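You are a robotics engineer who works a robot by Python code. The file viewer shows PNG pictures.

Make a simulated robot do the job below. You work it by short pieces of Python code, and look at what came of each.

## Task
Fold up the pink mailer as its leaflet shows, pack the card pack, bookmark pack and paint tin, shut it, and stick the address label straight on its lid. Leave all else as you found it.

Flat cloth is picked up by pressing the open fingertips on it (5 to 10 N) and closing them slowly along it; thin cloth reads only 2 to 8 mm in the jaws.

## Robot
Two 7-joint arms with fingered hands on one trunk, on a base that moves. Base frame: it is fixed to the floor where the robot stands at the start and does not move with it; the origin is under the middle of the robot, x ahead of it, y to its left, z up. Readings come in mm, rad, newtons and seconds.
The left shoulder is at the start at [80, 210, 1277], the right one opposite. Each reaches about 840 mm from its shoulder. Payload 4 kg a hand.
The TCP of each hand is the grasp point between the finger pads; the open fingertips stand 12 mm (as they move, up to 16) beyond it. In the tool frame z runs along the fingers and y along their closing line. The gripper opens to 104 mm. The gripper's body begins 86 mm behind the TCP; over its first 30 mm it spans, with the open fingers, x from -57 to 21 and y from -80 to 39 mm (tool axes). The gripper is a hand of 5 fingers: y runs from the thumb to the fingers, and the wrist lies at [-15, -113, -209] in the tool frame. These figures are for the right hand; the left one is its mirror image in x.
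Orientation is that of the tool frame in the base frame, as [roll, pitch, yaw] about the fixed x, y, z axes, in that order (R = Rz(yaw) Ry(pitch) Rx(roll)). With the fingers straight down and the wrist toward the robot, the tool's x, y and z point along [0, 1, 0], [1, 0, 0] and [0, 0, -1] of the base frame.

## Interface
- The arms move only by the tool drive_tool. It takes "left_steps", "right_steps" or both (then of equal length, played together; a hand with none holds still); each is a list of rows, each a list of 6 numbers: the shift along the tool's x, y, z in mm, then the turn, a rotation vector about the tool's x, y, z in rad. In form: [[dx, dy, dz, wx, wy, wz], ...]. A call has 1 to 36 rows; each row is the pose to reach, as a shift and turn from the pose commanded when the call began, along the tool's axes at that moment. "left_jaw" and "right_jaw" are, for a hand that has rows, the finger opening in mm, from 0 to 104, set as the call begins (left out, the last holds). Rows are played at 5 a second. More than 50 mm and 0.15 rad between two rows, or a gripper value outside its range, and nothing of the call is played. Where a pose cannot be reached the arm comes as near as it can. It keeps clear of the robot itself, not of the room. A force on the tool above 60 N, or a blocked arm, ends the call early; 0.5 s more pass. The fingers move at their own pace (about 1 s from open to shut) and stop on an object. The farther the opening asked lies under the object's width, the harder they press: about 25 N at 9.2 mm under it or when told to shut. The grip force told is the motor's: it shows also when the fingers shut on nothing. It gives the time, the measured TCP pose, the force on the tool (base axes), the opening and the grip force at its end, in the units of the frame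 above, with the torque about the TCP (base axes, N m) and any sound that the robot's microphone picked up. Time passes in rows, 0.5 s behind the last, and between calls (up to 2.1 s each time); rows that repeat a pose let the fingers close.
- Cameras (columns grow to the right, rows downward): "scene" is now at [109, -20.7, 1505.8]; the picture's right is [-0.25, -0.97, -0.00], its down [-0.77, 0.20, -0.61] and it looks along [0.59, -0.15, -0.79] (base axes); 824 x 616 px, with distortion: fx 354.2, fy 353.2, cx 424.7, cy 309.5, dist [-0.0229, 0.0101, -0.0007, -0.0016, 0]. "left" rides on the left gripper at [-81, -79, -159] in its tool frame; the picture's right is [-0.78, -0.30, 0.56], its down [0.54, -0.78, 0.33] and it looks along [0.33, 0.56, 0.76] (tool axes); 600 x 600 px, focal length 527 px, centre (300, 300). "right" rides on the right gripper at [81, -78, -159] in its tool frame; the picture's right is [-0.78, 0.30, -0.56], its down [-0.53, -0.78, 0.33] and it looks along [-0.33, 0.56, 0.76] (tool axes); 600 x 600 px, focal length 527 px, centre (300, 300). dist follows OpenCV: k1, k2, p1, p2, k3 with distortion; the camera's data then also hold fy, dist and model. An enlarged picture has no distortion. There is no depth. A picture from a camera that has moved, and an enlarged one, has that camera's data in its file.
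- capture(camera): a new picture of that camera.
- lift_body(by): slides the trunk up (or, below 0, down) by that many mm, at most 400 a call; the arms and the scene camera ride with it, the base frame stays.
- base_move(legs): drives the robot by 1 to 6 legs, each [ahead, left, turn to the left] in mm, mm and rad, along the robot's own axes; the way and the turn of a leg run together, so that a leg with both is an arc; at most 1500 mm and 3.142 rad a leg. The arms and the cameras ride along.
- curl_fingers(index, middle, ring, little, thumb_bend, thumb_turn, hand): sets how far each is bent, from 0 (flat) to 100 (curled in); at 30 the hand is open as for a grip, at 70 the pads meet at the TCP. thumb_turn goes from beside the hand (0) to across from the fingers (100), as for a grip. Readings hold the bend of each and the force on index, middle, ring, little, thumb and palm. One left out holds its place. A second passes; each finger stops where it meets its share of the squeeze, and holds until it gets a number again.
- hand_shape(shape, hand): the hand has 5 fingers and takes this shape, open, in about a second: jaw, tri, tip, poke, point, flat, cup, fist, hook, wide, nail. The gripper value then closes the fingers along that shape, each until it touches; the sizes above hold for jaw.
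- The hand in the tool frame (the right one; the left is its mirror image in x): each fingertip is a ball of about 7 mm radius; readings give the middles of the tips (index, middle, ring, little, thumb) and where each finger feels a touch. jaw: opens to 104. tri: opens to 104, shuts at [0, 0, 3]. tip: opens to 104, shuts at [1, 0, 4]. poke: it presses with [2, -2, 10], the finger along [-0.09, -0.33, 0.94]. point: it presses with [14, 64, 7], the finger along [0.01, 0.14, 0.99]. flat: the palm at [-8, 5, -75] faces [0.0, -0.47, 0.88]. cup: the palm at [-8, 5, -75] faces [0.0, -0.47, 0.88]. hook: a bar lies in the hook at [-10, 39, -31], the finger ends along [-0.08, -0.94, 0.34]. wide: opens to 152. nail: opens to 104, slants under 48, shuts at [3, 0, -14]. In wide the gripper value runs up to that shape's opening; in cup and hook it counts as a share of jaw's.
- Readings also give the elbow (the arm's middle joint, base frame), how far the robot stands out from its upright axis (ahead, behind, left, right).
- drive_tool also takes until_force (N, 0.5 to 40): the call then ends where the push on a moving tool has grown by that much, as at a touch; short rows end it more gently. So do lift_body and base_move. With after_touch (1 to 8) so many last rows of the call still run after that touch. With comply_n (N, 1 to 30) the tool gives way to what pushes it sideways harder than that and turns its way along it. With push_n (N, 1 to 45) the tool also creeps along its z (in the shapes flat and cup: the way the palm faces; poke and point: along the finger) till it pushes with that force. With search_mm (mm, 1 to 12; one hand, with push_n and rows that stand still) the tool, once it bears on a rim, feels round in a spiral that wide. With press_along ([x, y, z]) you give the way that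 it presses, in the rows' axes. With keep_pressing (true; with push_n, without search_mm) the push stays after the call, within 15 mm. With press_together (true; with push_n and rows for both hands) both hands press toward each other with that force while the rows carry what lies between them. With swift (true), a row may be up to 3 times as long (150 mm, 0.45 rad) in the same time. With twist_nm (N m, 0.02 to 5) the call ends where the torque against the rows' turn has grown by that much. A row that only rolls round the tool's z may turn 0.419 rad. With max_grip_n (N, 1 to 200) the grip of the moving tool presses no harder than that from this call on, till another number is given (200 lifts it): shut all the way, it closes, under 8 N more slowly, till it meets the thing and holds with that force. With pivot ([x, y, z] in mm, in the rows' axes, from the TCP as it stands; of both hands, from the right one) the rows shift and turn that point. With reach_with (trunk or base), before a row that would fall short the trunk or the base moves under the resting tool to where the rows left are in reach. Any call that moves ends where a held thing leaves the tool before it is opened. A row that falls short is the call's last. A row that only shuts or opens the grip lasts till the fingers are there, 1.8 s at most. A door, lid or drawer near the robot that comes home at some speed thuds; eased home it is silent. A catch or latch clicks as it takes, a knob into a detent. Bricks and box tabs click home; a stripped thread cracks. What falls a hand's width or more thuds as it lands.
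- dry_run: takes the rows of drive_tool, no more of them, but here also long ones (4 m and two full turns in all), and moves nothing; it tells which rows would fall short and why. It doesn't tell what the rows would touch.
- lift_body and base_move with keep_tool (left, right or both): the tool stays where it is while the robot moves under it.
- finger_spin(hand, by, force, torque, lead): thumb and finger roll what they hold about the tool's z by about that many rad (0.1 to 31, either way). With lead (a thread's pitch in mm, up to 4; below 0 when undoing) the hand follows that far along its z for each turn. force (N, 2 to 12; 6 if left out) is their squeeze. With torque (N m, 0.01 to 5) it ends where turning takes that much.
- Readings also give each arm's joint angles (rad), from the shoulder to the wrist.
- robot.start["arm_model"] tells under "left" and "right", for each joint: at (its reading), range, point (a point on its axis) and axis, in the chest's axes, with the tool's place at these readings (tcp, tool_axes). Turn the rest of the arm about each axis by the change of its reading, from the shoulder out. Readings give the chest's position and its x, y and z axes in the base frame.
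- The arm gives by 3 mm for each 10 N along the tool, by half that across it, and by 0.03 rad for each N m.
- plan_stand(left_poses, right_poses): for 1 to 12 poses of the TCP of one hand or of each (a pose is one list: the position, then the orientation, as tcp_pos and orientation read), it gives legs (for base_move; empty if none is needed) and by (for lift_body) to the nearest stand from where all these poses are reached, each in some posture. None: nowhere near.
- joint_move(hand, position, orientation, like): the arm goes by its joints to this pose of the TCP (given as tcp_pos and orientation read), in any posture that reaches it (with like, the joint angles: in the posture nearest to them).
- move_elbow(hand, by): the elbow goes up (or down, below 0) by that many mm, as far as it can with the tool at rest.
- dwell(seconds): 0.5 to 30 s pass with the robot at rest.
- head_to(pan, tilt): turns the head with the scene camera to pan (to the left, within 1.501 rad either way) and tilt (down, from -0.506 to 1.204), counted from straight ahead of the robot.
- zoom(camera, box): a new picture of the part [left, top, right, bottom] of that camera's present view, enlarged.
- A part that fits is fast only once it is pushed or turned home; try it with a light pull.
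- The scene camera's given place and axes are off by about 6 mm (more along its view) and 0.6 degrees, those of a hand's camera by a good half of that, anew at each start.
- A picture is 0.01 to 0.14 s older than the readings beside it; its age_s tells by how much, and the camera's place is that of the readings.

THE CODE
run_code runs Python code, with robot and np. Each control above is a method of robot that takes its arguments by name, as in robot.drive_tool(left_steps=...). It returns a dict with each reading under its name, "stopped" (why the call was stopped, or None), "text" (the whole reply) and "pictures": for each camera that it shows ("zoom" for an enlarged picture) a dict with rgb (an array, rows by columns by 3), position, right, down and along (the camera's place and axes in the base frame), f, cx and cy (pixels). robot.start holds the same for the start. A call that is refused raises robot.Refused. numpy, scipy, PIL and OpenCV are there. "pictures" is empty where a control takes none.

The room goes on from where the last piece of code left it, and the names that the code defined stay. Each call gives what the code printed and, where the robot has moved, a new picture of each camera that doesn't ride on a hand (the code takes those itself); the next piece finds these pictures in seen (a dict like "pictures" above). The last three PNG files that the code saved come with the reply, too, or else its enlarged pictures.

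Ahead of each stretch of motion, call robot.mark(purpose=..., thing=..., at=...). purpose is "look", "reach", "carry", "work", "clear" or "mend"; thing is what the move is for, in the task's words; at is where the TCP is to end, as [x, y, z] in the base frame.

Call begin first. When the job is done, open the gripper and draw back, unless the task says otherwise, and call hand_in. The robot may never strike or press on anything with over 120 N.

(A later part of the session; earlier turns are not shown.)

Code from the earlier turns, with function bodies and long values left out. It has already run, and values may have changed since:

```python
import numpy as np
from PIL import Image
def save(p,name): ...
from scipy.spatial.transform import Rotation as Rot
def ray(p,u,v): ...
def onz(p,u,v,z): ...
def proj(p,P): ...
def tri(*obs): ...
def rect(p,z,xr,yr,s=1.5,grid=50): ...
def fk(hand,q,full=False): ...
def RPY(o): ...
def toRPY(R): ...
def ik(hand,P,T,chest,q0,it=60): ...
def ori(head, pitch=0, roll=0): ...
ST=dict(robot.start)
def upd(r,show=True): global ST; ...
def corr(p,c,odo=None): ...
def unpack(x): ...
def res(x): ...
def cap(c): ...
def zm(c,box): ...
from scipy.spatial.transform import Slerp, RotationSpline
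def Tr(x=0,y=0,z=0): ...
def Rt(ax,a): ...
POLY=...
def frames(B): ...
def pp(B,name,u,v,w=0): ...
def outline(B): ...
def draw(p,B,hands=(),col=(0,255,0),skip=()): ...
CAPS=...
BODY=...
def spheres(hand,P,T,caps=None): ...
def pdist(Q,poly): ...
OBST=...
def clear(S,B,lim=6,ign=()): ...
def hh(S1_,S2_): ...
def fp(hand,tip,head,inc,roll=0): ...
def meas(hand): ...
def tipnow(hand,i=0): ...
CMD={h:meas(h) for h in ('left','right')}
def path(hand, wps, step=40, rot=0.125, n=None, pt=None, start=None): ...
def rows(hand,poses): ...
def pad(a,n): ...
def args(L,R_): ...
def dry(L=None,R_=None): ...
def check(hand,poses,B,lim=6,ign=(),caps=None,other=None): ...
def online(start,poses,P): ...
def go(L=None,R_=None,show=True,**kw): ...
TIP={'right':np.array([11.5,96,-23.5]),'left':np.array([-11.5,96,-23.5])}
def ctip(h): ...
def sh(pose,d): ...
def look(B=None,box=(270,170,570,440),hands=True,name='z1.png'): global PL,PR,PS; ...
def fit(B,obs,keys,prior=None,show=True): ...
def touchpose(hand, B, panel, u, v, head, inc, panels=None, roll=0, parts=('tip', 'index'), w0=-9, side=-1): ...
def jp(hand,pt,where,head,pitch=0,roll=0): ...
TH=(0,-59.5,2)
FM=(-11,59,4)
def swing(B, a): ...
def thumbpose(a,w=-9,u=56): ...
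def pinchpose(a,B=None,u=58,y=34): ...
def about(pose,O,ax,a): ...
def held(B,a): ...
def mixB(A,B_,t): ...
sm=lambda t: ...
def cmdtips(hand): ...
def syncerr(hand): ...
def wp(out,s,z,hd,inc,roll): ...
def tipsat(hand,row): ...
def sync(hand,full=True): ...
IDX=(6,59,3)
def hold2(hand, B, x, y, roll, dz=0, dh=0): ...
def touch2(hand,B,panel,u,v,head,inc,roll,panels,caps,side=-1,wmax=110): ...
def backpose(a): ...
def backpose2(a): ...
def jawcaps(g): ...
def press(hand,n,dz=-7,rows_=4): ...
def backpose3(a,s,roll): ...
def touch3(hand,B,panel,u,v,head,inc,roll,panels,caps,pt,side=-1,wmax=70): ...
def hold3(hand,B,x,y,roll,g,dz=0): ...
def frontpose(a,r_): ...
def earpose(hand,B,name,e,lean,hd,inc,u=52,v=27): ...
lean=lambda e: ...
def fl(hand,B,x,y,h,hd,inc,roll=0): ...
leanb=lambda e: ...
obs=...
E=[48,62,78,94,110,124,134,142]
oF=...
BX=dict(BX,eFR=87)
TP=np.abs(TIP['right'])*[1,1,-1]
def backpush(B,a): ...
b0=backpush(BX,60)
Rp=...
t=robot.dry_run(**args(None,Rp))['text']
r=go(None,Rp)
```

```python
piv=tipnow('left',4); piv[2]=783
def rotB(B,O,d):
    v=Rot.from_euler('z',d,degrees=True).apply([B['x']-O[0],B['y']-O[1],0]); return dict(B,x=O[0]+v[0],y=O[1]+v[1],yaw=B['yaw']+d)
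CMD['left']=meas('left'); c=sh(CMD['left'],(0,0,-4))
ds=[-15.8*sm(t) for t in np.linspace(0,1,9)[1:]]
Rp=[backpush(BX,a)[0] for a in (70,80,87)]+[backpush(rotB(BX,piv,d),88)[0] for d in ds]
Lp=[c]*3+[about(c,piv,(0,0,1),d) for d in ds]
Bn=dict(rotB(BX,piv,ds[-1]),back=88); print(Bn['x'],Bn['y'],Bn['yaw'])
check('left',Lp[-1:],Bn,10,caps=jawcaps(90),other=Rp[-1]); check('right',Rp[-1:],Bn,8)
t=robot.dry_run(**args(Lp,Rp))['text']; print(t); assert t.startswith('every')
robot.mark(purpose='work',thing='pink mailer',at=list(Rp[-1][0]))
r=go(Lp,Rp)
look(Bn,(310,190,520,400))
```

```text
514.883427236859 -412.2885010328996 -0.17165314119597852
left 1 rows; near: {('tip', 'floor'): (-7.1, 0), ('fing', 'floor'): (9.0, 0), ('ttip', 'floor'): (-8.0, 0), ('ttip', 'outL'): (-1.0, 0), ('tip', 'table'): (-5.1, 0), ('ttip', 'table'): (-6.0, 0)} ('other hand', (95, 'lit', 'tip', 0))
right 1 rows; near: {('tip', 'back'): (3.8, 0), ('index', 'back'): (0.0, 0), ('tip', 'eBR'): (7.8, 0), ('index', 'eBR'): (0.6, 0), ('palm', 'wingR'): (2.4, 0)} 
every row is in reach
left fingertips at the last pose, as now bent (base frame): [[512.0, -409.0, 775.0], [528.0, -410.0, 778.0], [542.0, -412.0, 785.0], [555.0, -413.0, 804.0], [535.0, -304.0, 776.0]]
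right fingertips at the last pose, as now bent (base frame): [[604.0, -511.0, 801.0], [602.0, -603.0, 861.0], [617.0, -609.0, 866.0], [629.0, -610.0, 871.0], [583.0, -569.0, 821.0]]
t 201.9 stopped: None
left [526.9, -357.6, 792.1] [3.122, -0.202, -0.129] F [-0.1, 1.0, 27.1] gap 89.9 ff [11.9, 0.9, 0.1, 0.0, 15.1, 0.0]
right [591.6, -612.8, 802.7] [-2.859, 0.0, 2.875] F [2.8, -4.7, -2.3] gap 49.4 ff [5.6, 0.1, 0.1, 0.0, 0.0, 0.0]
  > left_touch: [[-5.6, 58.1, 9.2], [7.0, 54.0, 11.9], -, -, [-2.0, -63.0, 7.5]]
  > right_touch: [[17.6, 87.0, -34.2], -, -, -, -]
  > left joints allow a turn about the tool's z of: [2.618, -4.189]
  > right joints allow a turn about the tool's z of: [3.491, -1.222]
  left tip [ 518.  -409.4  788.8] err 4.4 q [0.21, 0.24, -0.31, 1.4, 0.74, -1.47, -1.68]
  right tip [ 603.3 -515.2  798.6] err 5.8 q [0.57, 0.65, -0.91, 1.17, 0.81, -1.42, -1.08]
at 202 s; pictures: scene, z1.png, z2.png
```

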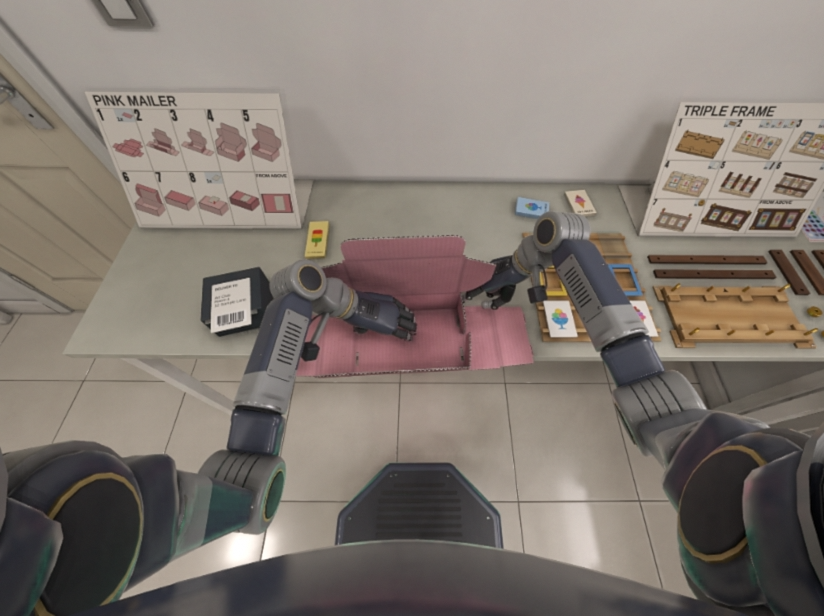

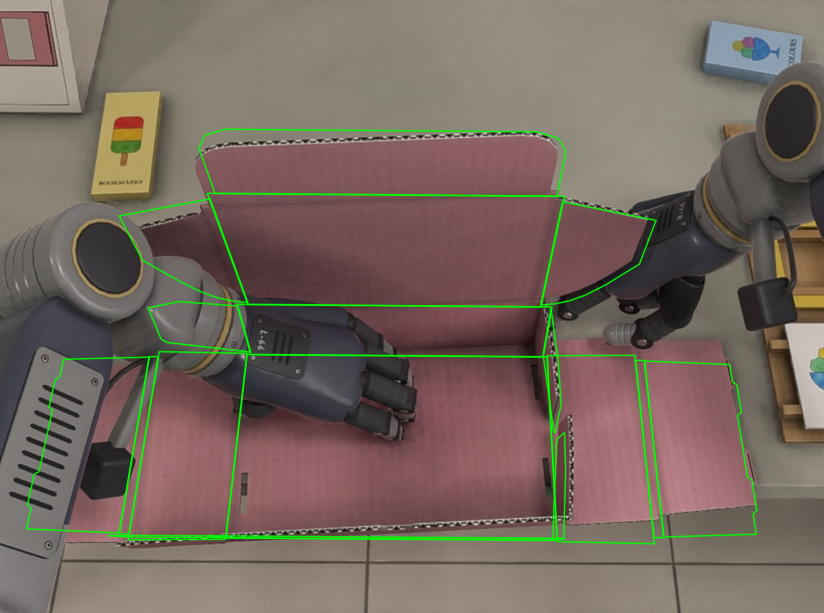

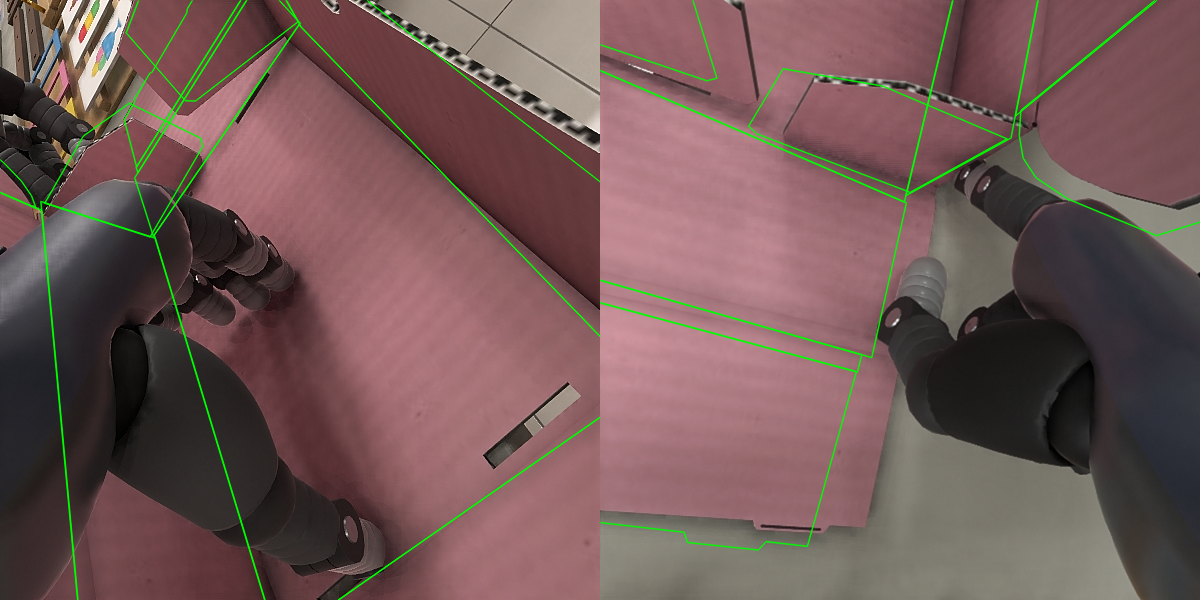

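```python
c=CMD['left']; d=CMD['right']
Lp=[sh(c,(0,0,z)) for z in (6,10,10,10,10,10)]
Rp=[d,sh(d,(-3,0,0)),sh(d,(-7,0,0)),sh(d,(-7,0,0)),sh(d,(4,-3,0)),sh(d,(14,-14,4))]
r=go(Lp,Rp)
look(dict(Bn,x=517,back=84),(310,190,520,400))
```

```text
t 203.6 stopped: None
left [524.3, -356.2, 793.5] [3.122, -0.196, -0.141] F [0.0, -0.9, 8.3] gap 90.0 ff [3.6, 0.0, 0.0, 0.0, 4.8, 0.0]
right [607.7, -624.5, 808.4] [-2.865, -0.001, 2.893] F [-0.7, 0.2, 0.3] gap 53.6 ff [0.1, 0.1, 0.0, 0.1, 0.1, 0.0]
  > left_touch: [[-10.4, 57.5, 9.8], -, -, -, [-0.6, -61.2, 8.6]]
  > left joints allow a turn about the tool's z of: [2.618, -4.014]
  > right joints allow a turn about the tool's z of: [3.491, -1.047]
  left tip [ 511.5 -408.2  789.7] err 4.8 q [0.21, 0.23, -0.31, 1.41, 0.75, -1.49, -1.69]
  right tip [ 621.2 -520.4  807.5] err 4.7 q [0.55, 0.7, -0.88, 1.1, 0.85, -1.42, -1.13]
at 204 s; pictures: scene, z1.png, z2.png
```

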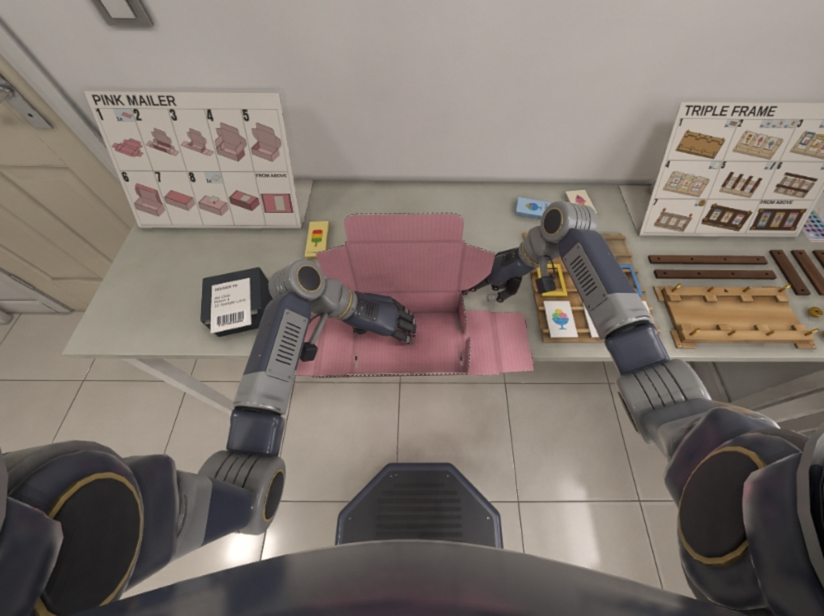

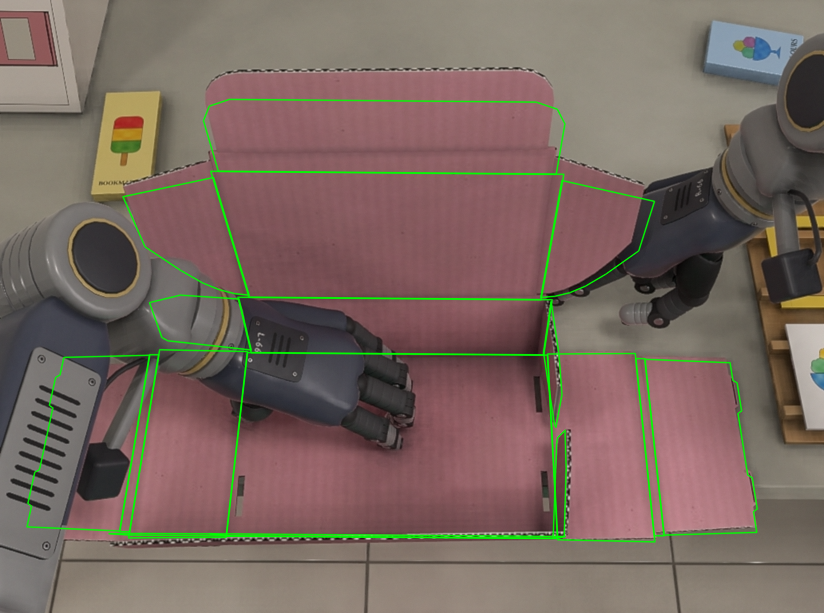

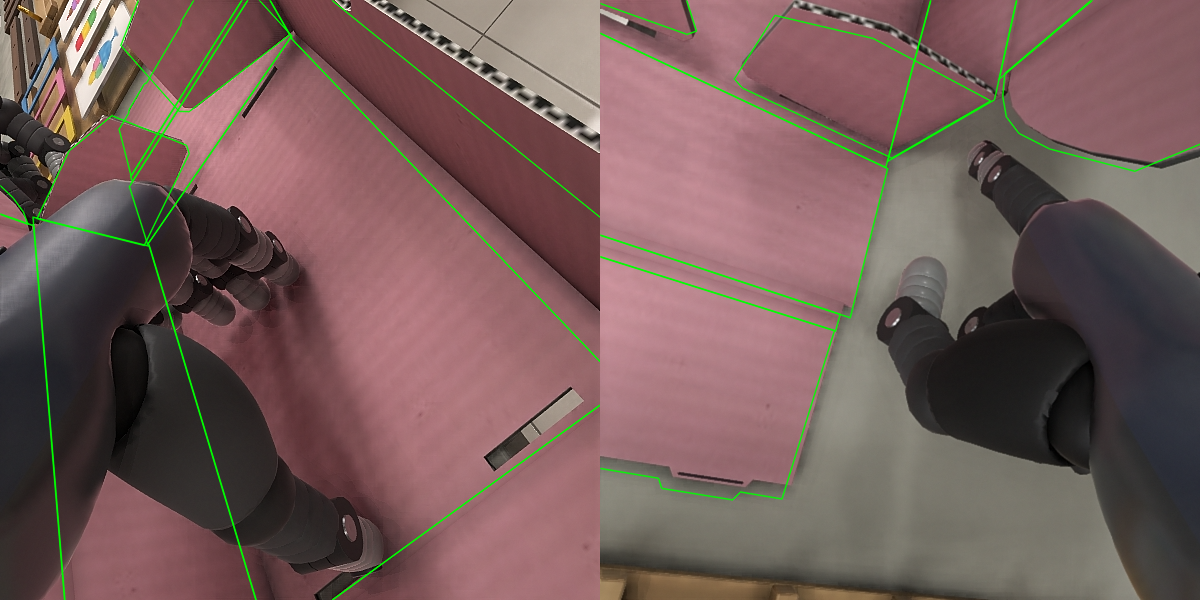

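```python
obs=[(PS,'floor',39,-109.3,537,394),(PS,'floor',-39,-109.3,545,491),(PS,'floor',-39,109.3,240,495),(PS,'inR',65.5,-68.5,753,528),(PS,'inR',65.5,68.5,729,359),
(PS,'lid',145,-105,556,147),(PS,'lid',145,105,208,151),(PS,'wingL',59.5,119,124,185),(PS,'wingR',59.5,119,645,185),(PS,'back',68,-113,549,295),(PS,'eFR',70,50,569,430),(PS,'front',68,113,567,535),(PS,'eFL',70,50,110,542),(PL,'eBR',70,50,108,116),(PR,'eBR',70,50,192,3),(PR,'inR',65.5,68.5,186,485)]
BX=fit(dict(Bn,back=80),obs,['x','y','yaw','back','lid','front','eBR','eFR'])
hR=hold3('right',BX,0,-12,9,76)
TIP['left']=np.array([-11.8,96.5,-24.5])
E=[-14,0,20,40,58,76,94,110,124,134,142]
oB=[earpose('left',BX,'eBL',e,leanb(e),-np.interp(e,[0,40,140],[72,68,42]),np.interp(e,[0,140],[62,62]),u=np.interp(e,[0,50],[58,53]),v=np.interp(e,[40,100],[27,15])) for e in E]
check('left',[x[0] for x in oB],[x[2] for x in oB],12,[('tip','eBL'),('index','eBL')])
c=CMD['left']; hovL=fl('left',BX,40,215,95,-70,58)
Lp=path('left',[sh(c,(-4,0,50)),(pp(BX,'floor',-5,150,110),ori(-82,8,5)),hovL],pt=(0,0,0))
hovR=sh(hR,(0,-12,105))
Rp=path('right',[fp('right',(622,-585,835),76,42),fp('right',(560,-575,905),82,36),hovR],n=len(Lp)+3)
check('left',Lp[1:],BX,12,caps=jawcaps(90)); check('right',Rp,BX,12,other=Lp); check('right',[hR],BX,12,caps=jawcaps(76)); dry(Lp,Rp)
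```

```text
{'x': 514.9, 'y': -411.0, 'yaw': 1.0, 'back': 81.7, 'lid': 3.3, 'front': 71.8, 'eBR': 88.0, 'eFR': 84.1} res [1.2 0.3 0.2 2.2 2.3 1.5 0.6 2.2 3.8 1.5 0.  0.4 1.  2.6 0.9 3.7]
left 11 rows; near: {} 
left 8 rows; near: {('tip', 'printer'): (11.3, 7)} 
right 12 rows; near: {} ('other hand', (163, 'index', 'tip', 0))
right 1 rows; near: {('tip', 'floor'): (-3.4, 0), ('ttip', 'floor'): (-4.4, 0), ('ttip', 'eBR'): (4.8, 0), ('thumb', 'eBR'): (4.2, 0), ('ttip', 'eFR'): (11.9, 0), ('thumb', 'eFR'): (9.9, 0), ('ttip', 'outR'): (5.0, 0), ('tip', 'table'): (-1.4, 0), ('ttip', 'table'): (-2.4, 0)} 
every row is in reach
left fingertips at the last pose, as now bent (base frame): [[537.0, -145.0, 865.0], [553.0, -138.0, 866.0], [569.0, -134.0, 869.0], [587.0, -136.0, 883.0], [512.0, -56.0, 921.0]]
right fingertips at the last pose, as now bent (base frame): [[504.0, -381.0, 923.0], [523.0, -488.0, 952.0], [538.0, -491.0, 959.0], [549.0, -491.0, 966.0], [500.0, -450.0, 918.0]]
at 204 s; pictures: scene
```

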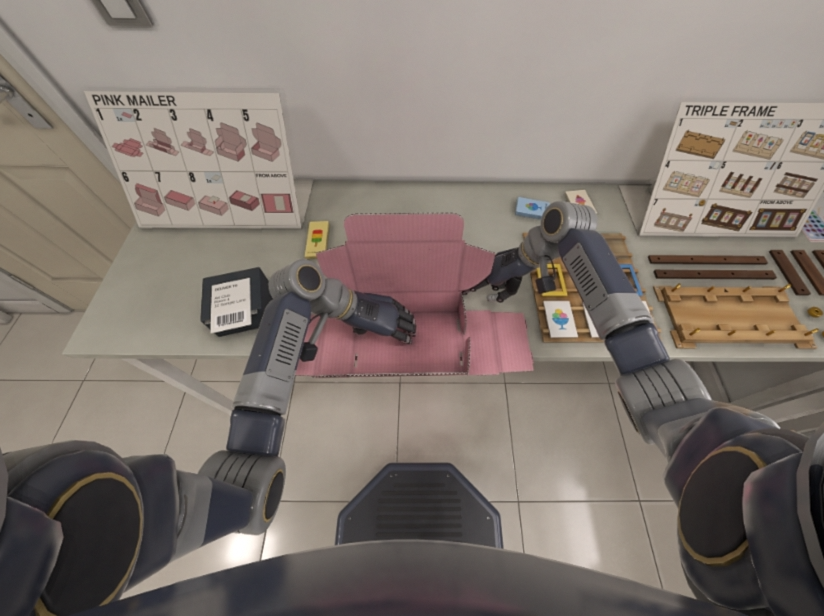

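```python
import inspect
print(BX)
print(TH,FM,IDX,TIP)
print(CAPS)
print(OBST)
look(BX,(310,190,520,400))
```

```text
<lambda> (e)
<lambda> (t)
{'x': 514.8751749800496, 'y': -411.0263914211618, 'z': 783, 'yaw': 1.002321116591393, 'tilt': 0, 'front': 71.77950453165559, 'back': 81.74843194946682, 'lid': 3.314520992756036, 'flap': 0, 'wingL': 0, 'wingR': 0, 'eFL': 0, 'eFR': 84.08089267879355, 'eBL': -7.180374304100329, 'eBR': 87.99431475501233, 'outL': 0, 'outR': 0, 'spL': 0, 'spR': 0, 'inL': 0, 'inR': 0}
(0, -59.5, 2) (-11, 59, 4) (6, 59, 3) {'right': array([ 11.8,  96.5, -24.5]), 'left': array([-11.8,  96.5, -24.5])}
{'long': [('tip', (11.5, 96, -23.5), (11.5, 89, -29), 7), ('index', (11.5, 86, -32), (8, 18, -67), 8.5), ('mid', (-10, 20, -66), (-10, 8, -24), 9), ('mid', (-10, 8, -24), (-10, -14, -36), 8), ('ring', (-28, 18, -68), (-27, 4, -27), 9), ('lit', (-46, 12, -74), (-42, 2, -36), 9), ('thumb', (15, -38, -95), (20, -22, -52), 15), ('thumb', (20, -22, -52), (20, 8, -22), 10), ('thumb', (20, 8, -22), (18, 32, -27), 8.5)], 'jaw': [('tip', (6, 59, 3), (6, 63, -12), 7), ('tip', (-11, 59, 4), (-11, 64, -12), 7), ('tip', (-28, 60, 0), (-28, 64, -15), 7), ('tip', (-43, 57, -19), (-43, 58, -30), 7), ('fing', (6, 63, -14), (6, 56, -40), 9), ('fing', (-11, 64, -14), (-11, 57, -40), 9), ('fing', (-28, 64, -17), (-28, 55, -43), 9), ('fing', (-44, 58, -32), (-45, 46, -52), 9), ('fing', (6, 56, -40), (8, 18, -67), 9), ('fing', (-11, 57, -40), (-10, 20, -66), 9), ('fing', (-28, 55, -43), (-28, 18, -68), 9), ('fing', (-45, 46, -52), (-46, 12, -74), 9), ('ttip', (0, -60, 2), (3, -54, -19), 8), ('thumb', (3, -54, -19), (5, -42, -51), 10), ('thumb', (5, -42, -51), (12, -27, -85), 15)], 'flat': [('tip', (11.8, 97, -25), (11.5, 89, -29), 7), ('index', (11.5, 86, -32), (8, 18, -67), 8.5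), ('tip2', (-11, 106, -20), (-11, 98, -24), 7), ('mid', (-11, 95, -26), (-10, 20, -66), 8.5), ('ring', (-32, 98, -24), (-28, 18, -68), 8), ('lit', (-55, 77, -38), (-46, 12, -74), 8), ('thumb', (41.5, 56.4, -48.3), (44, 35, -58), 8.5), ('thumb', (44, 35, -58), (37, 5, -75), 10), ('thumb', (37, 5, -75), (18, -35, -98), 15)]}
{'table': ((481, -1700, 763), (1020, 330, 781)), 'tray': ((514, -980, 782.5), (835, -697, 808)), 'printer': ((520, -125, 782.5), (660, 25, 860)), 'wallz': ((1015, -2000, 0), (1100, 1000, 2000))}
at 204 s; pictures: z1.png, z2.png
```

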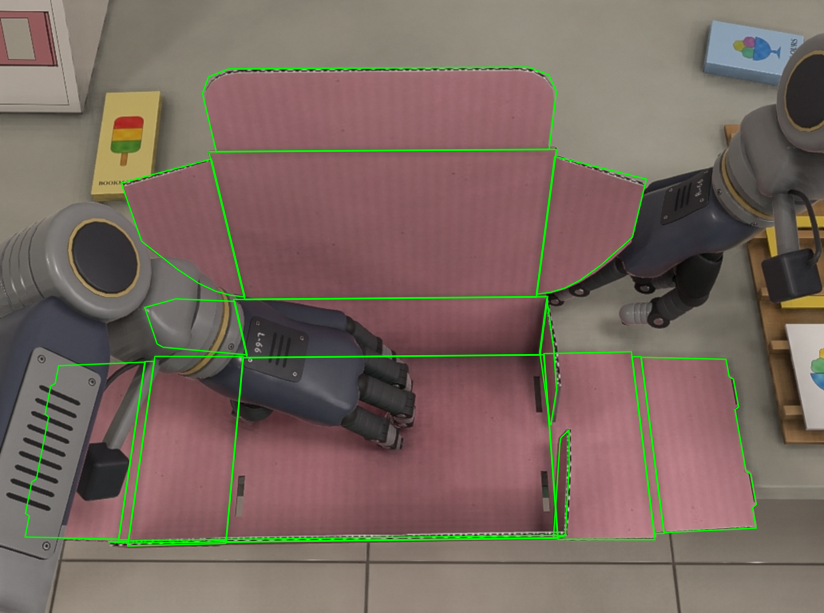

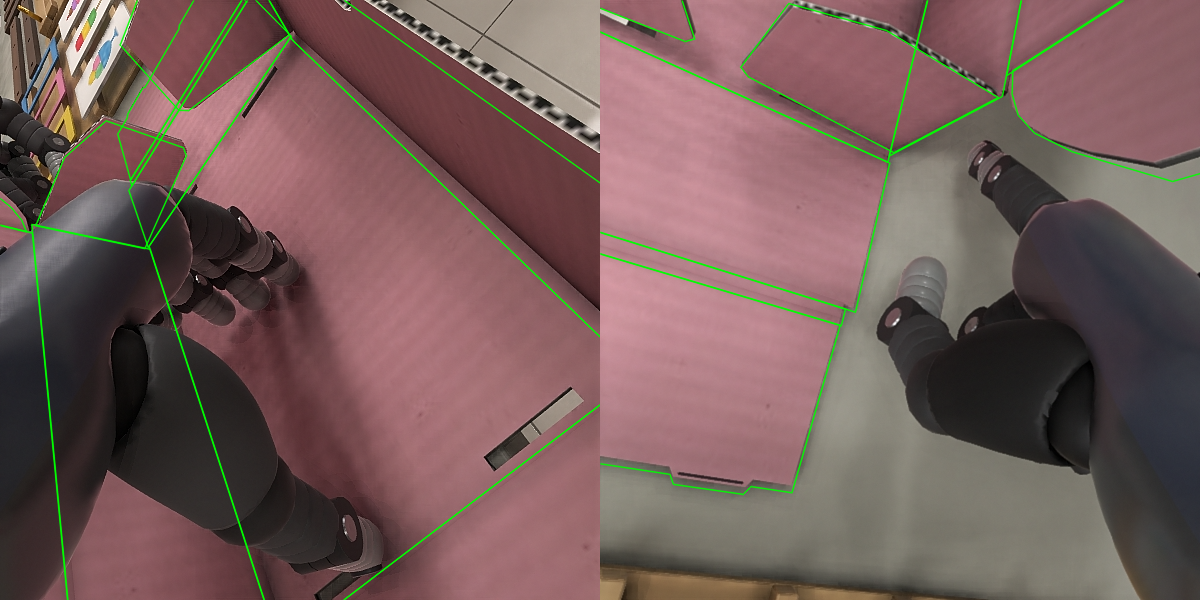

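```python
print(BODY); print({k:np.round(v,1).tolist() for k,v in POLY.items()})
np.set_printoptions(suppress=True,precision=1)
def eul(T): return np.degrees(Rot.from_matrix(T).as_euler('xyz'))
print('Lp',[np.round(P).tolist() for P,T in Lp]); print('Rp',[np.round(P).tolist() for P,T in Rp])
print('oB',[(np.round(o[0][0]+o[0][1]@TIP['left']).tolist(),o[1]) for o in oB]); print(E)
print(ST.keys())
```

```text
[('palm', (4, 12, -76), (0, -45, -122), 18), ('palm', (-18, 14, -76), (-15, -45, -122), 18), ('palm', (-40, 8, -80), (-32, -45, -122), 18), ('wrist', (-15, -62, -141), (-15, -85, -172), 38), ('wrist', (-15, -113, -209), (-15, -113, -209), 55), ('cam', (86, -86, -171), (86, -86, -171), 28), ('cam', (80, -90, -178), (15, -85, -172), 10)]
{'floor': [[-74, -116], [74, -116], [74, 116], [-74, 116]], 'wall': [[0, -113], [68, -113], [68, 113], [0, 113]], 'ear': [[0.0, 3.5], [66.0, 3.5], [70.0, 7.0], [70.0, 50.0], [44.0, 63.0], [0.0, 66.0]], 'out': [[0, -75], [68, -76], [68, 76], [0, 75]], 'spine': [[0.0, -71.5], [7.0, -71.5], [7.0, 71.5], [0.0, 71.5]], 'inn': [[0.0, -71.0], [65.5, -68.5], [65.5, -53.0], [68.5, -51.0], [68.5, -27.0], [65.5, -25.0], [65.5, 25.0], [68.5, 27.0], [68.5, 51.0], [65.5, 53.0], [65.5, 68.5], [0.0, 71.0]], 'lid': [[0, -105], [145, -105], [145, 105], [0, 105]], 'wing': [[0.0, 3.0], [10.0, 5.0], [20.0, 10.0], [30.0, 19.0], [42.0, 35.0], [59.5, 64.0], [59.5, 119.0], [0.0, 139.0]], 'flap': [[0.0, -100.5], [45.0, -100.5], [57.0, -95.0], [62.5, -83.0], [62.5, 83.0], [57.0, 95.0], [45.0, 100.5], [0.0, 100.5]]}
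Lp [[523.0, -356.0, 838.0], [519.0, -350.0, 861.0], [513.0, -320.0, 878.0], [508.0, -281.0, 889.0], [507.0, -246.0, 895.0], [509.0, -213.0, 899.0], [513.0, -177.0, 902.0], [519.0, -140.0, 904.0], [528.0, -102.0, 905.0]]
Rp [[608.0, -662.0, 820.0], [609.0, -684.0, 832.0], [604.0, -684.0, 849.0], [583.0, -681.0, 874.0], [562.0, -677.0, 892.0], [552.0, -669.0, 896.0], [543.0, -654.0, 898.0], [534.0, -631.0, 899.0], [528.0, -601.0, 900.0], [523.0, -566.0, 900.0], [521.0, -525.0, 899.0], [521.0, -480.0, 898.0]]
oB [([620.0, -245.0, 806.0], ('index', 'eBL', [67.0, 51.0])), ([604.0, -239.0, 808.0], ('index', 'eBL', [69.0, 51.0])), ([577.0, -241.0, 810.0], ('index', 'eBL', [61.0, 39.0])), ([559.0, -251.0, 811.0], ('index', 'eBL', [58.0, 39.0])), ([546.0, -263.0, 808.0], ('tip', 'eBL', [54.0, 23.0])), ([538.0, -278.0, 805.0], ('tip', 'eBL', [53.0, 19.0])), ([535.0, -294.0, 805.0], ('tip', 'eBL', [53.0, 16.0])), ([537.0, -309.0, 805.0], ('tip', 'eBL', [53.0, 14.0])), ([542.0, -321.0, 806.0], ('tip', 'eBL', [53.0, 14.0])), ([548.0, -329.0, 806.0], ('tip', 'eBL', [53.0, 14.0])), ([552.0, -335.0, 805.0], ('tip', 'eBL', [53.0, 14.0]))]
[-14, 0, 20, 40, 58, 76, 94, 110, 124, 134, 142]
dict_keys(['stopped', 'text', 'clock', 'left_tcp_pos', 'left_orientation', 'left_contact_force', 'left_torque', 'left_finger_gap', 'left_grasp_force', 'left_shape', 'left_bend', 'left_finger forces', 'left_fingertips', 'left_joint angles', 'left_elbow', 'right_tcp_pos', 'right_orientation', 'right_contact_force', 'right_torque', 'right_finger_gap', 'right_grasp_force', 'right_shape', 'right_bend', 'right_finger forces', 'right_fingertips', 'right_joint angles', 'right_elbow', 'trunk travel left (down, up)', 'robot x, y, heading', 'stands out', 'chest position', 'chest axes', 'head pan, tilt', 'pictures',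 'arm_model', 'left_mean force', 'right_mean force', "left joints allow a turn about the tool's z of", 'left_touch', 'stopped in row 7 (left hand)', "right joints allow a turn about the tool's z of", 'right_touch', 'stopped in row 6 (right hand)', 'left_still pressing with', 'right hand out of reach, approached as far as the arm can', 'stopped in row 4 (right hand)', 'stopped in row 5 (right hand)'])
at 204 s; pictures: none, as the robot has not moved
```

```python
hR=hold3('right',BX,0,0,9,72)
check('left',Lp,BX,lim=15,caps=jawcaps(90),other=Rp)
check('right',Rp,BX,lim=12,other=Lp)
check('right',[hR],BX,lim=12,caps=jawcaps(72))
print(hovR[0],hR[0],np.degrees(Rot.from_matrix(hovR[1]@hR[1].T).magnitude()))
for o in oB[:]:
    print(hh(spheres('left',*o[0]),spheres('right',*hR,jawcaps(72))),clear(spheres('left',*o[0]),o[2],lim=8))
print(CMD['left'][0],meas('left')[0],CMD['right'][0],meas('right')[0])
```

```text
left 9 rows; near: {('tip', 'printer'): (11.3, 8)} ('other hand', (157, 'lit', 'tip', 0))
right 12 rows; near: {} ('other hand', (163, 'index', 'tip', 0))
right 1 rows; near: {('tip', 'floor'): (-3.7, 0), ('fing', 'floor'): (11.5, 0), ('ttip', 'floor'): (-4.7, 0), ('tip', 'table'): (-1.7, 0), ('ttip', 'table'): (-2.7, 0)} 
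[ 521.4 -480.   897.9] [ 521.2 -454.   792.9] 0.05609258557208474
(161, 'tip', 'fing') {('tip', 'eBL'): 6.7, ('index', 'eBL'): -0.0}
(160, 'tip', 'fing') {('tip', 'eBL'): 5.0, ('index', 'eBL'): 0.0}
(150, 'tip', 'fing') {('tip', 'eBL'): 1.6, ('index', 'eBL'): 0.0}
(139, 'tip', 'fing') {('tip', 'eBL'): 0.7, ('index', 'eBL'): 0.0}
(126, 'tip', 'fing') {('tip', 'eBL'): 0.0, ('index', 'eBL'): 0.1}
(111, 'tip', 'fing') {('tip', 'eBL'): 0.0, ('index', 'eBL'): 0.8}
(95, 'tip', 'fing') {('tip', 'eBL'): 0.0, ('index', 'eBL'): 1.6}
(80, 'tip', 'fing') {('tip', 'eBL'): 0.0, ('index', 'eBL'): 2.4}
(68, 'tip', 'fing') {('tip', 'eBL'): 0.0, ('index', 'eBL'): 3.2}
(60, 'tip', 'fing') {('tip', 'eBL'): -0.0, ('index', 'eBL'): 3.6}
(55, 'tip', 'fing') {('tip', 'eBL'): 0.0, ('index', 'eBL'): 3.9}
[ 525.9 -356.3  798. ] [ 524.3 -356.2  793.5] [ 604.2 -623.9  811.6] [ 607.7 -624.5  808.4]
at 204 s; pictures: none, as the robot has not moved
```

```python
robot.mark(purpose='reach',thing='pink mailer (hold its floor, left rear ear)',at=[float(v) for v in hR[0]])
go(Lp,Rp)
upd(robot.hand_shape(shape='jaw',hand='right'),False)
upd(robot.hand_shape(shape='point',hand='left'),False)
upd(robot.curl_fingers(index=0,hand='left'),False)
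print(ST['left_bend'],ST['right_bend'],ST['left_fingertips'])
look(BX,(300,170,540,410))
```

```text
t 204.6 stopped: stopped in row 3 (left hand): the held thing left the tool; the commanded pose is now the measured one
left [522.0, -355.4, 827.9] [3.126, -0.192, -0.134] F [0.0, 0.0, -0.4] gap 89.3 ff [0.1, 0.0, 0.0, 0.0, 0.0, 0.0]
right [614.1, -658.9, 819.2] [-2.87, -0.001, 2.891] F [0.3, 0.4, 1.1] gap 50.6 ff [0.0, 0.0, 0.0, 0.0, 0.0, 0.0]
  > left joints allow a turn about the tool's z of: [2.793, -3.316]
  > right joints allow a turn about the tool's z of: [3.665, -1.047]
  > stopped in row 3 (left hand): the held thing left the tool; the commanded pose is now the measured one
  left tip [ 510.3 -406.3  823.6] err 265.3 q [0.21, 0.24, -0.31, 1.52, 0.74, -1.57, -1.6]
  right tip [ 627.1 -560.   816.1] err 216.3 q [0.62, 0.74, -0.88, 1.08, 0.9, -1.45, -1.21]
[15.0, 100.0, 100.0, 99.0, 99.0, 87.0] [31.0, 30.0, 30.0, 30.0, 33.0, 97.0] [[-9.4, 80.0, -9.4], [9.9, -7.6, -56.6], [25.1, -9.2, -62.8], [36.7, -10.2, -66.0], [-17.7, 31.1, -27.9]]
at 210 s; pictures: scene, z1.png, z2.png
```

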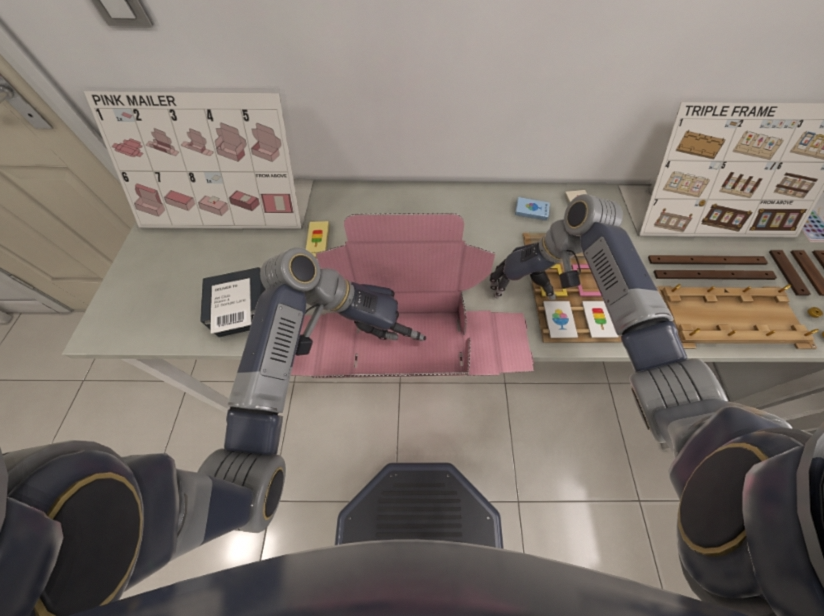

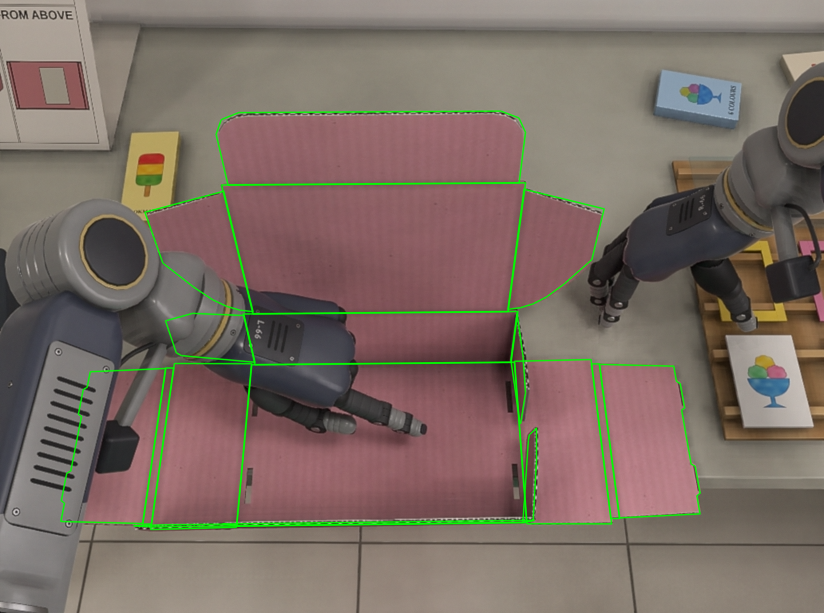

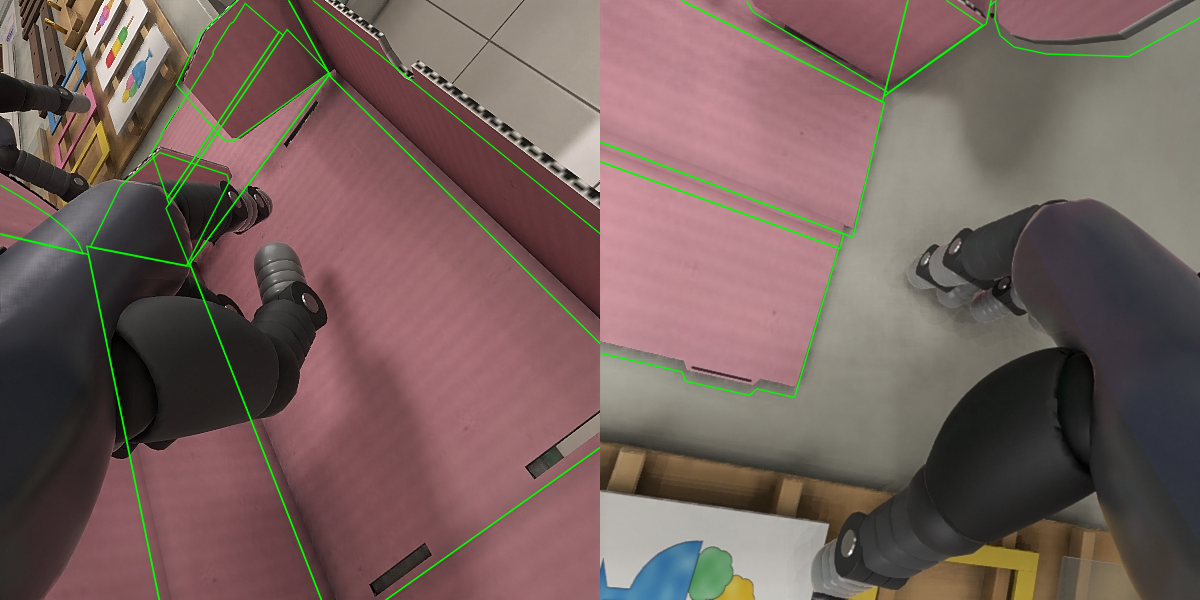

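```python
sync('left');sync('right')
print(ST['right_finger forces'],tipnow('right',0),tipnow('right',4),tipnow('left',0))
# right: up, over the right ears, down on the floor
P0,T0=CMD['right']
hR=hold3('right',BX,0,0,9,72,dz=4)
wR=[sh(CMD['right'],(-5,-8,35)),(np.array([570,-655,892.]),Slerp([0,1],Rot.from_matrix([T0,hR[1]]))(0.45).as_matrix()),(np.array([527,-560,902.]),hR[1]),sh(hR,(0,-18,75)),sh(hR,(0,0,25)),hR]
Rp=path('right',wR,step=42,pt=(0,0,0))
b0=oB[0][0]
wL=[sh(CMD['left'],(0,18,45)),fl('left',BX,5,130,100,-80,52),fl('left',BX,70,215,75,-70,56)]
print(b0[0]+b0[1]@TIP['left'],eul(b0[1]),eul(CMD['left'][1]))
Lp=path('left',wL,step=42)
print(len(Lp),len(Rp))
check('left',Lp,BX,lim=15)
check('right',Rp,BX,lim=14,caps=jawcaps(80))
print([hh(spheres('left',*Lp[min(i,len(Lp)-1)]),spheres('right',*Rp[i],jawcaps(80)))[0] for i in range(len(Rp))])
# heading/incl of stored arc
for o in oB:
    T=o[0][1]; y=T[:,1]; print(np.round(np.degrees(np.arctan2(y[1],y[0]))),np.round(28-np.degrees(np.arcsin(y[2]))),end=' | ')
```

```text
sync left [-3.  -0.6 -0.5] 0.011
sync right [ 4.4 -0.6  0.3] 0.005
[0.0, 0.1, 0.1, 0.0, 0.1, 0.0] [ 620.5 -607.   800. ] [ 598.8 -716.7  832. ] [ 499.5 -433.1  836.4]
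[ 620.  -244.7  806.4] [-146.    0.   19.] [179.  -11.   -7.7]
9 10
left 9 rows; near: {} 
right 10 rows; near: {('lit', 'wingR'): (10.0, 3), ('tip', 'floor'): (1.0, 9), ('ttip', 'floor'): (-0.1, 9), ('tip', 'table'): (3.0, 9), ('ttip', 'table'): (1.9, 9)} 
[199, 199, 204, 199, 190, 185, 175, 178, 196, 198]
-71.0 62.0 | -71.0 62.0 | -69.0 62.0 | -67.0 62.0 | -62.0 62.0 | -58.0 62.0 | -53.0 62.0 | -49.0 62.0 | -45.0 62.0 | -43.0 62.0 | -41.0 62.0 |
at 213 s; pictures: scene
```

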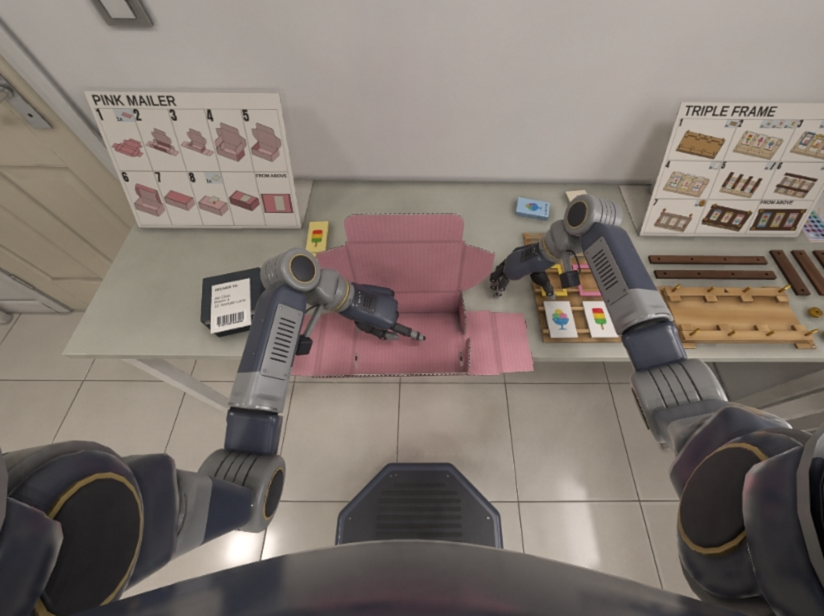

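```python
st=sh(b0,(4,3,0))
wL=[sh(CMD['left'],(0,18,45)),fl('left',BX,5,130,100,-80,52),fl('left',BX,60,205,72,-72,58),fl('left',BX,108,200,42,-72,62),st]
Lp=path('left',wL,step=42)
Rp=path('right',wR,step=42,pt=(0,0,0),n=len(Lp))
print(len(Lp),len(Rp))
fine=lambda h,p,k=4: path(h,p,n=len(p)*k)
check('left',fine('left',Lp),BX,lim=15)
check('right',fine('right',Rp),BX,lim=14,caps=jawcaps(80))
dry(Lp,Rp)
```

```text
11 11
left 44 rows; near: {('mid', 'printer'): (5.8, 40), ('thumb', 'printer'): (10.7, 39), ('ring', 'printer'): (5.9, 41), ('lit', 'printer'): (11.8, 41), ('index', 'eBL'): (9.6, 43), ('tip', 'eBL'): (14.1, 42)} 
right 44 rows; near: {('lit', 'wingR'): (8.3, 16), ('ttip', 'eBR'): (10.7, 36), ('tip', 'floor'): (1.0, 43), ('ttip', 'floor'): (-0.1, 43), ('tip', 'table'): (3.0, 43), ('ttip', 'table'): (1.9, 43)} 
every row is in reach
left fingertips at the last pose, as now bent (base frame): [[618.0, -219.0, 803.0], [622.0, -169.0, 892.0], [637.0, -167.0, 897.0], [649.0, -164.0, 900.0], [601.0, -193.0, 845.0]]
right fingertips at the last pose, as now bent (base frame): [[514.0, -396.0, 794.0], [531.0, -395.0, 796.0], [546.0, -394.0, 803.0], [559.0, -397.0, 824.0], [522.0, -513.0, 794.0]]
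at 215 s; pictures: scene
```

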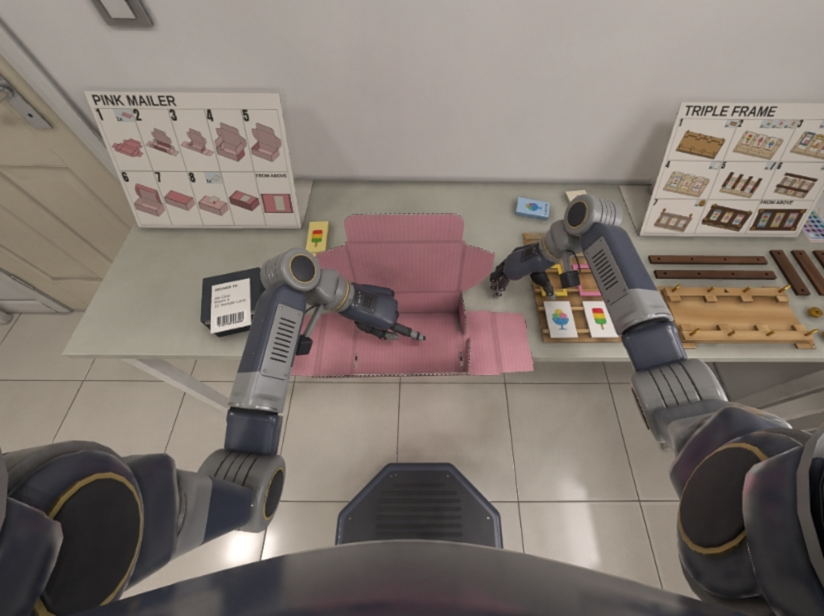

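```python
wL=[sh(CMD['left'],(0,18,45)),fl('left',BX,5,130,100,-80,52),fl('left',BX,58,198,78,-72,58),fl('left',BX,106,192,50,-72,62),st]
Lp=path('left',wL,step=42)
wR=[sh(CMD['right'],(-10,-8,35)),(np.array([556,-657,892.]),Slerp([0,1],Rot.from_matrix([T0,hR[1]]))(0.5).as_matrix()),(np.array([520,-560,904.]),hR[1]),sh(hR,(0,-12,78)),sh(hR,(0,0,25)),hR]
Rp=path('right',wR,step=42,pt=(0,0,0),n=len(Lp))
check('left',fine('left',Lp),BX,lim=15)
check('right',fine('right',Rp),BX,lim=14,caps=jawcaps(76))
robot.mark(purpose='reach',thing='pink mailer (hold its floor, left rear ear)',at=[float(v) for v in hR[0]])
r=go(Lp,Rp,right_jaw=72)
if not r['stopped']:
    robot.mark(purpose='work',thing='pink mailer: hold floor down',at=[float(v) for v in hR[0]])
    r=press('right',20)
print(ST['left_bend'])
look(BX,(300,170,540,410))
```

```text
left 44 rows; near: {('tip', 'eBL'): (10.6, 38), ('index', 'eBL'): (9.6, 43), ('ring', 'printer'): (13.7, 41)} 
right 44 rows; near: {('tip', 'floor'): (0.7, 43), ('ttip', 'floor'): (-0.4, 43), ('tip', 'table'): (2.7, 43), ('ttip', 'table'): (1.6, 43)} 
t 218.3 stopped: None
left [605.0, -147.2, 840.1] [-2.549, -0.001, 0.334] F [-0.2, 0.4, 0.2] gap 38.0 ff [0.0, 0.0, 0.0, 0.0, 0.1, 0.0]
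right [520.0, -451.2, 795.1] [3.126, 0.158, -3.119] F [-0.6, 0.4, 5.8] gap 73.4 ff [0.0, 0.0, 0.0, 0.0, 5.4, 0.0]
  > right_touch: [-, -, -, -, [3.6, -49.0, 10.7]]
  > left joints allow a turn about the tool's z of: [0.873, -3.142]
  > right joints allow a turn about the tool's z of: [3.316, -2.618]
  left tip [ 619.6 -217.9  803.2] err 2.1 q [0.31, 0.68, -0.35, 1.08, 0.27, -1.7, -1.23]
  right tip [ 513.8 -407.8  790.6] err 3.5 q [0.55, 0.34, -1.01, 1.43, 0.86, -1.23, -1.3]
t 219.7 stopped: None
left [604.6, -147.1, 841.1] [-2.549, -0.001, 0.334] F [-0.6, 0.4, -0.4] gap 38.2 ff [0.1, 0.0, 0.0, 0.1, 0.0, 0.0]
right [520.9, -451.0, 795.3] [3.127, 0.16, -3.121] F [-0.7, 1.5, 19.9] gap 73.4 ff [5.5, 0.1, 0.0, 0.0, 14.6, 0.1]
  > left_mean force: [-0.09, 0.07, 0.1]
  > right_mean force: [-1.99, 0.82, 22.42]
  > right_still pressing with: 20
  > right_touch: [[9.6, 46.6, 10.5], -, -, -, [3.7, -49.9, 11.1]]
  > right joints allow a turn about the tool's z of: [3.316, -2.618]
  right tip [ 514.3 -406.9  791.7] err 6.1 q [0.55, 0.34, -1.0, 1.42, 0.86, -1.22, -1.29]
[13.0, 100.0, 100.0, 99.0, 99.0, 87.0]
at 220 s; pictures: scene, z1.png, z2.png
```

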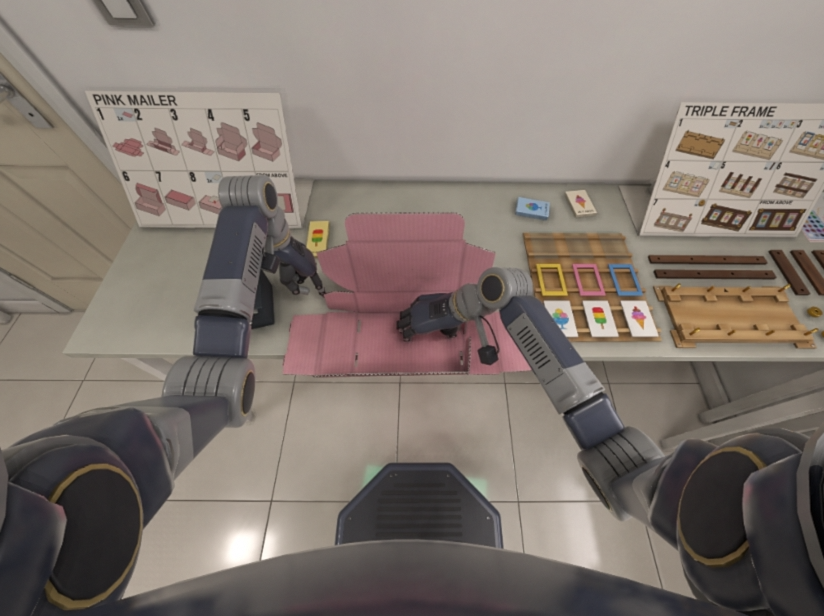

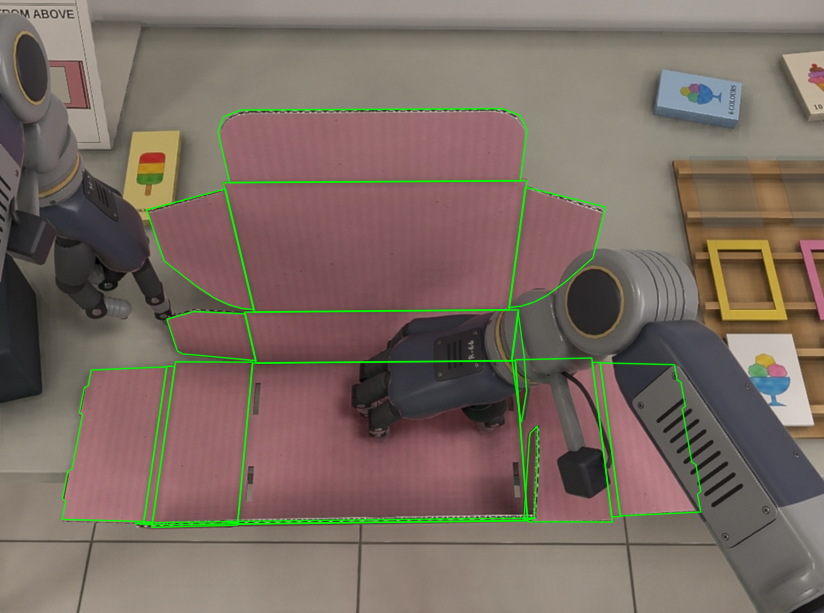

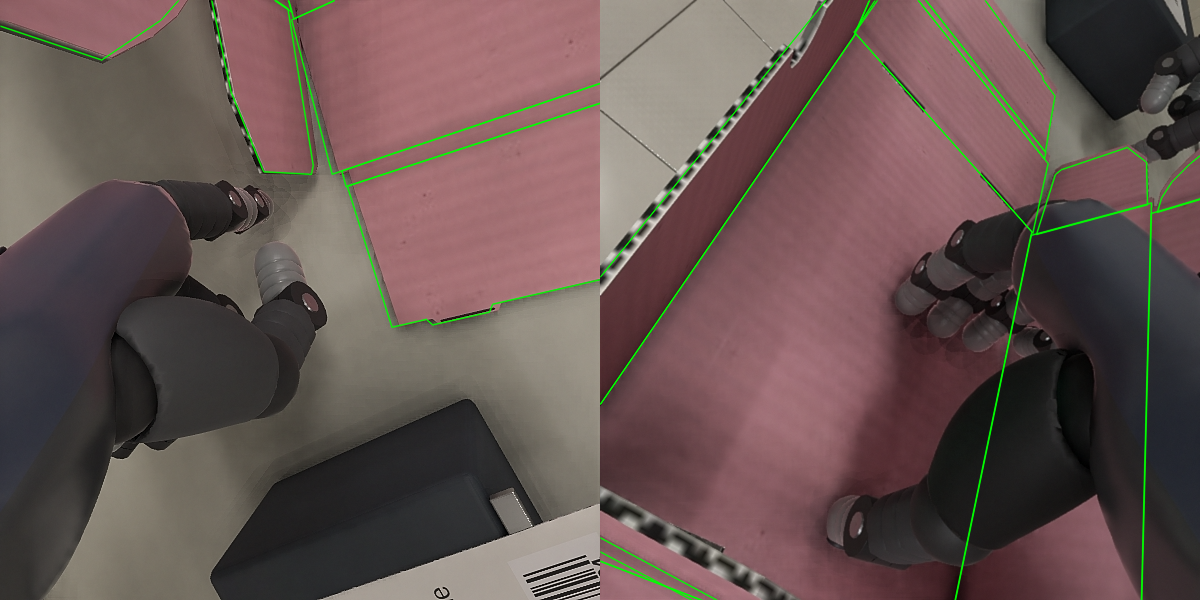

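```python
robot.mark(purpose='reach',thing='left rear ear',at=[float(v) for v in st[0]])
upd(robot.curl_fingers(index=0,hand='left'),False)
print(ST['left_bend'],ST['left_fingertips'][0],tipnow('left'),ST['left_finger forces'])
arc=[o[0] for o in oB]
Lp=path('left',arc[1:],step=16,rot=0.1)
print(len(Lp)); dry(Lp)
```

```text
[12.0, 100.0, 100.0, 99.0, 99.0, 87.0] [-10.8, 80.9, -8.6] [ 618.1 -218.8  803.1] [0.0, 0.0, 0.1, 0.1, 0.0, 0.0]
11
every row is in reach
left fingertips at the last pose, as now bent (base frame): [[538.0, -319.0, 801.0], [515.0, -273.0, 891.0], [527.0, -263.0, 896.0], [535.0, -255.0, 899.0], [509.0, -304.0, 844.0]]
at 221 s; pictures: scene
```

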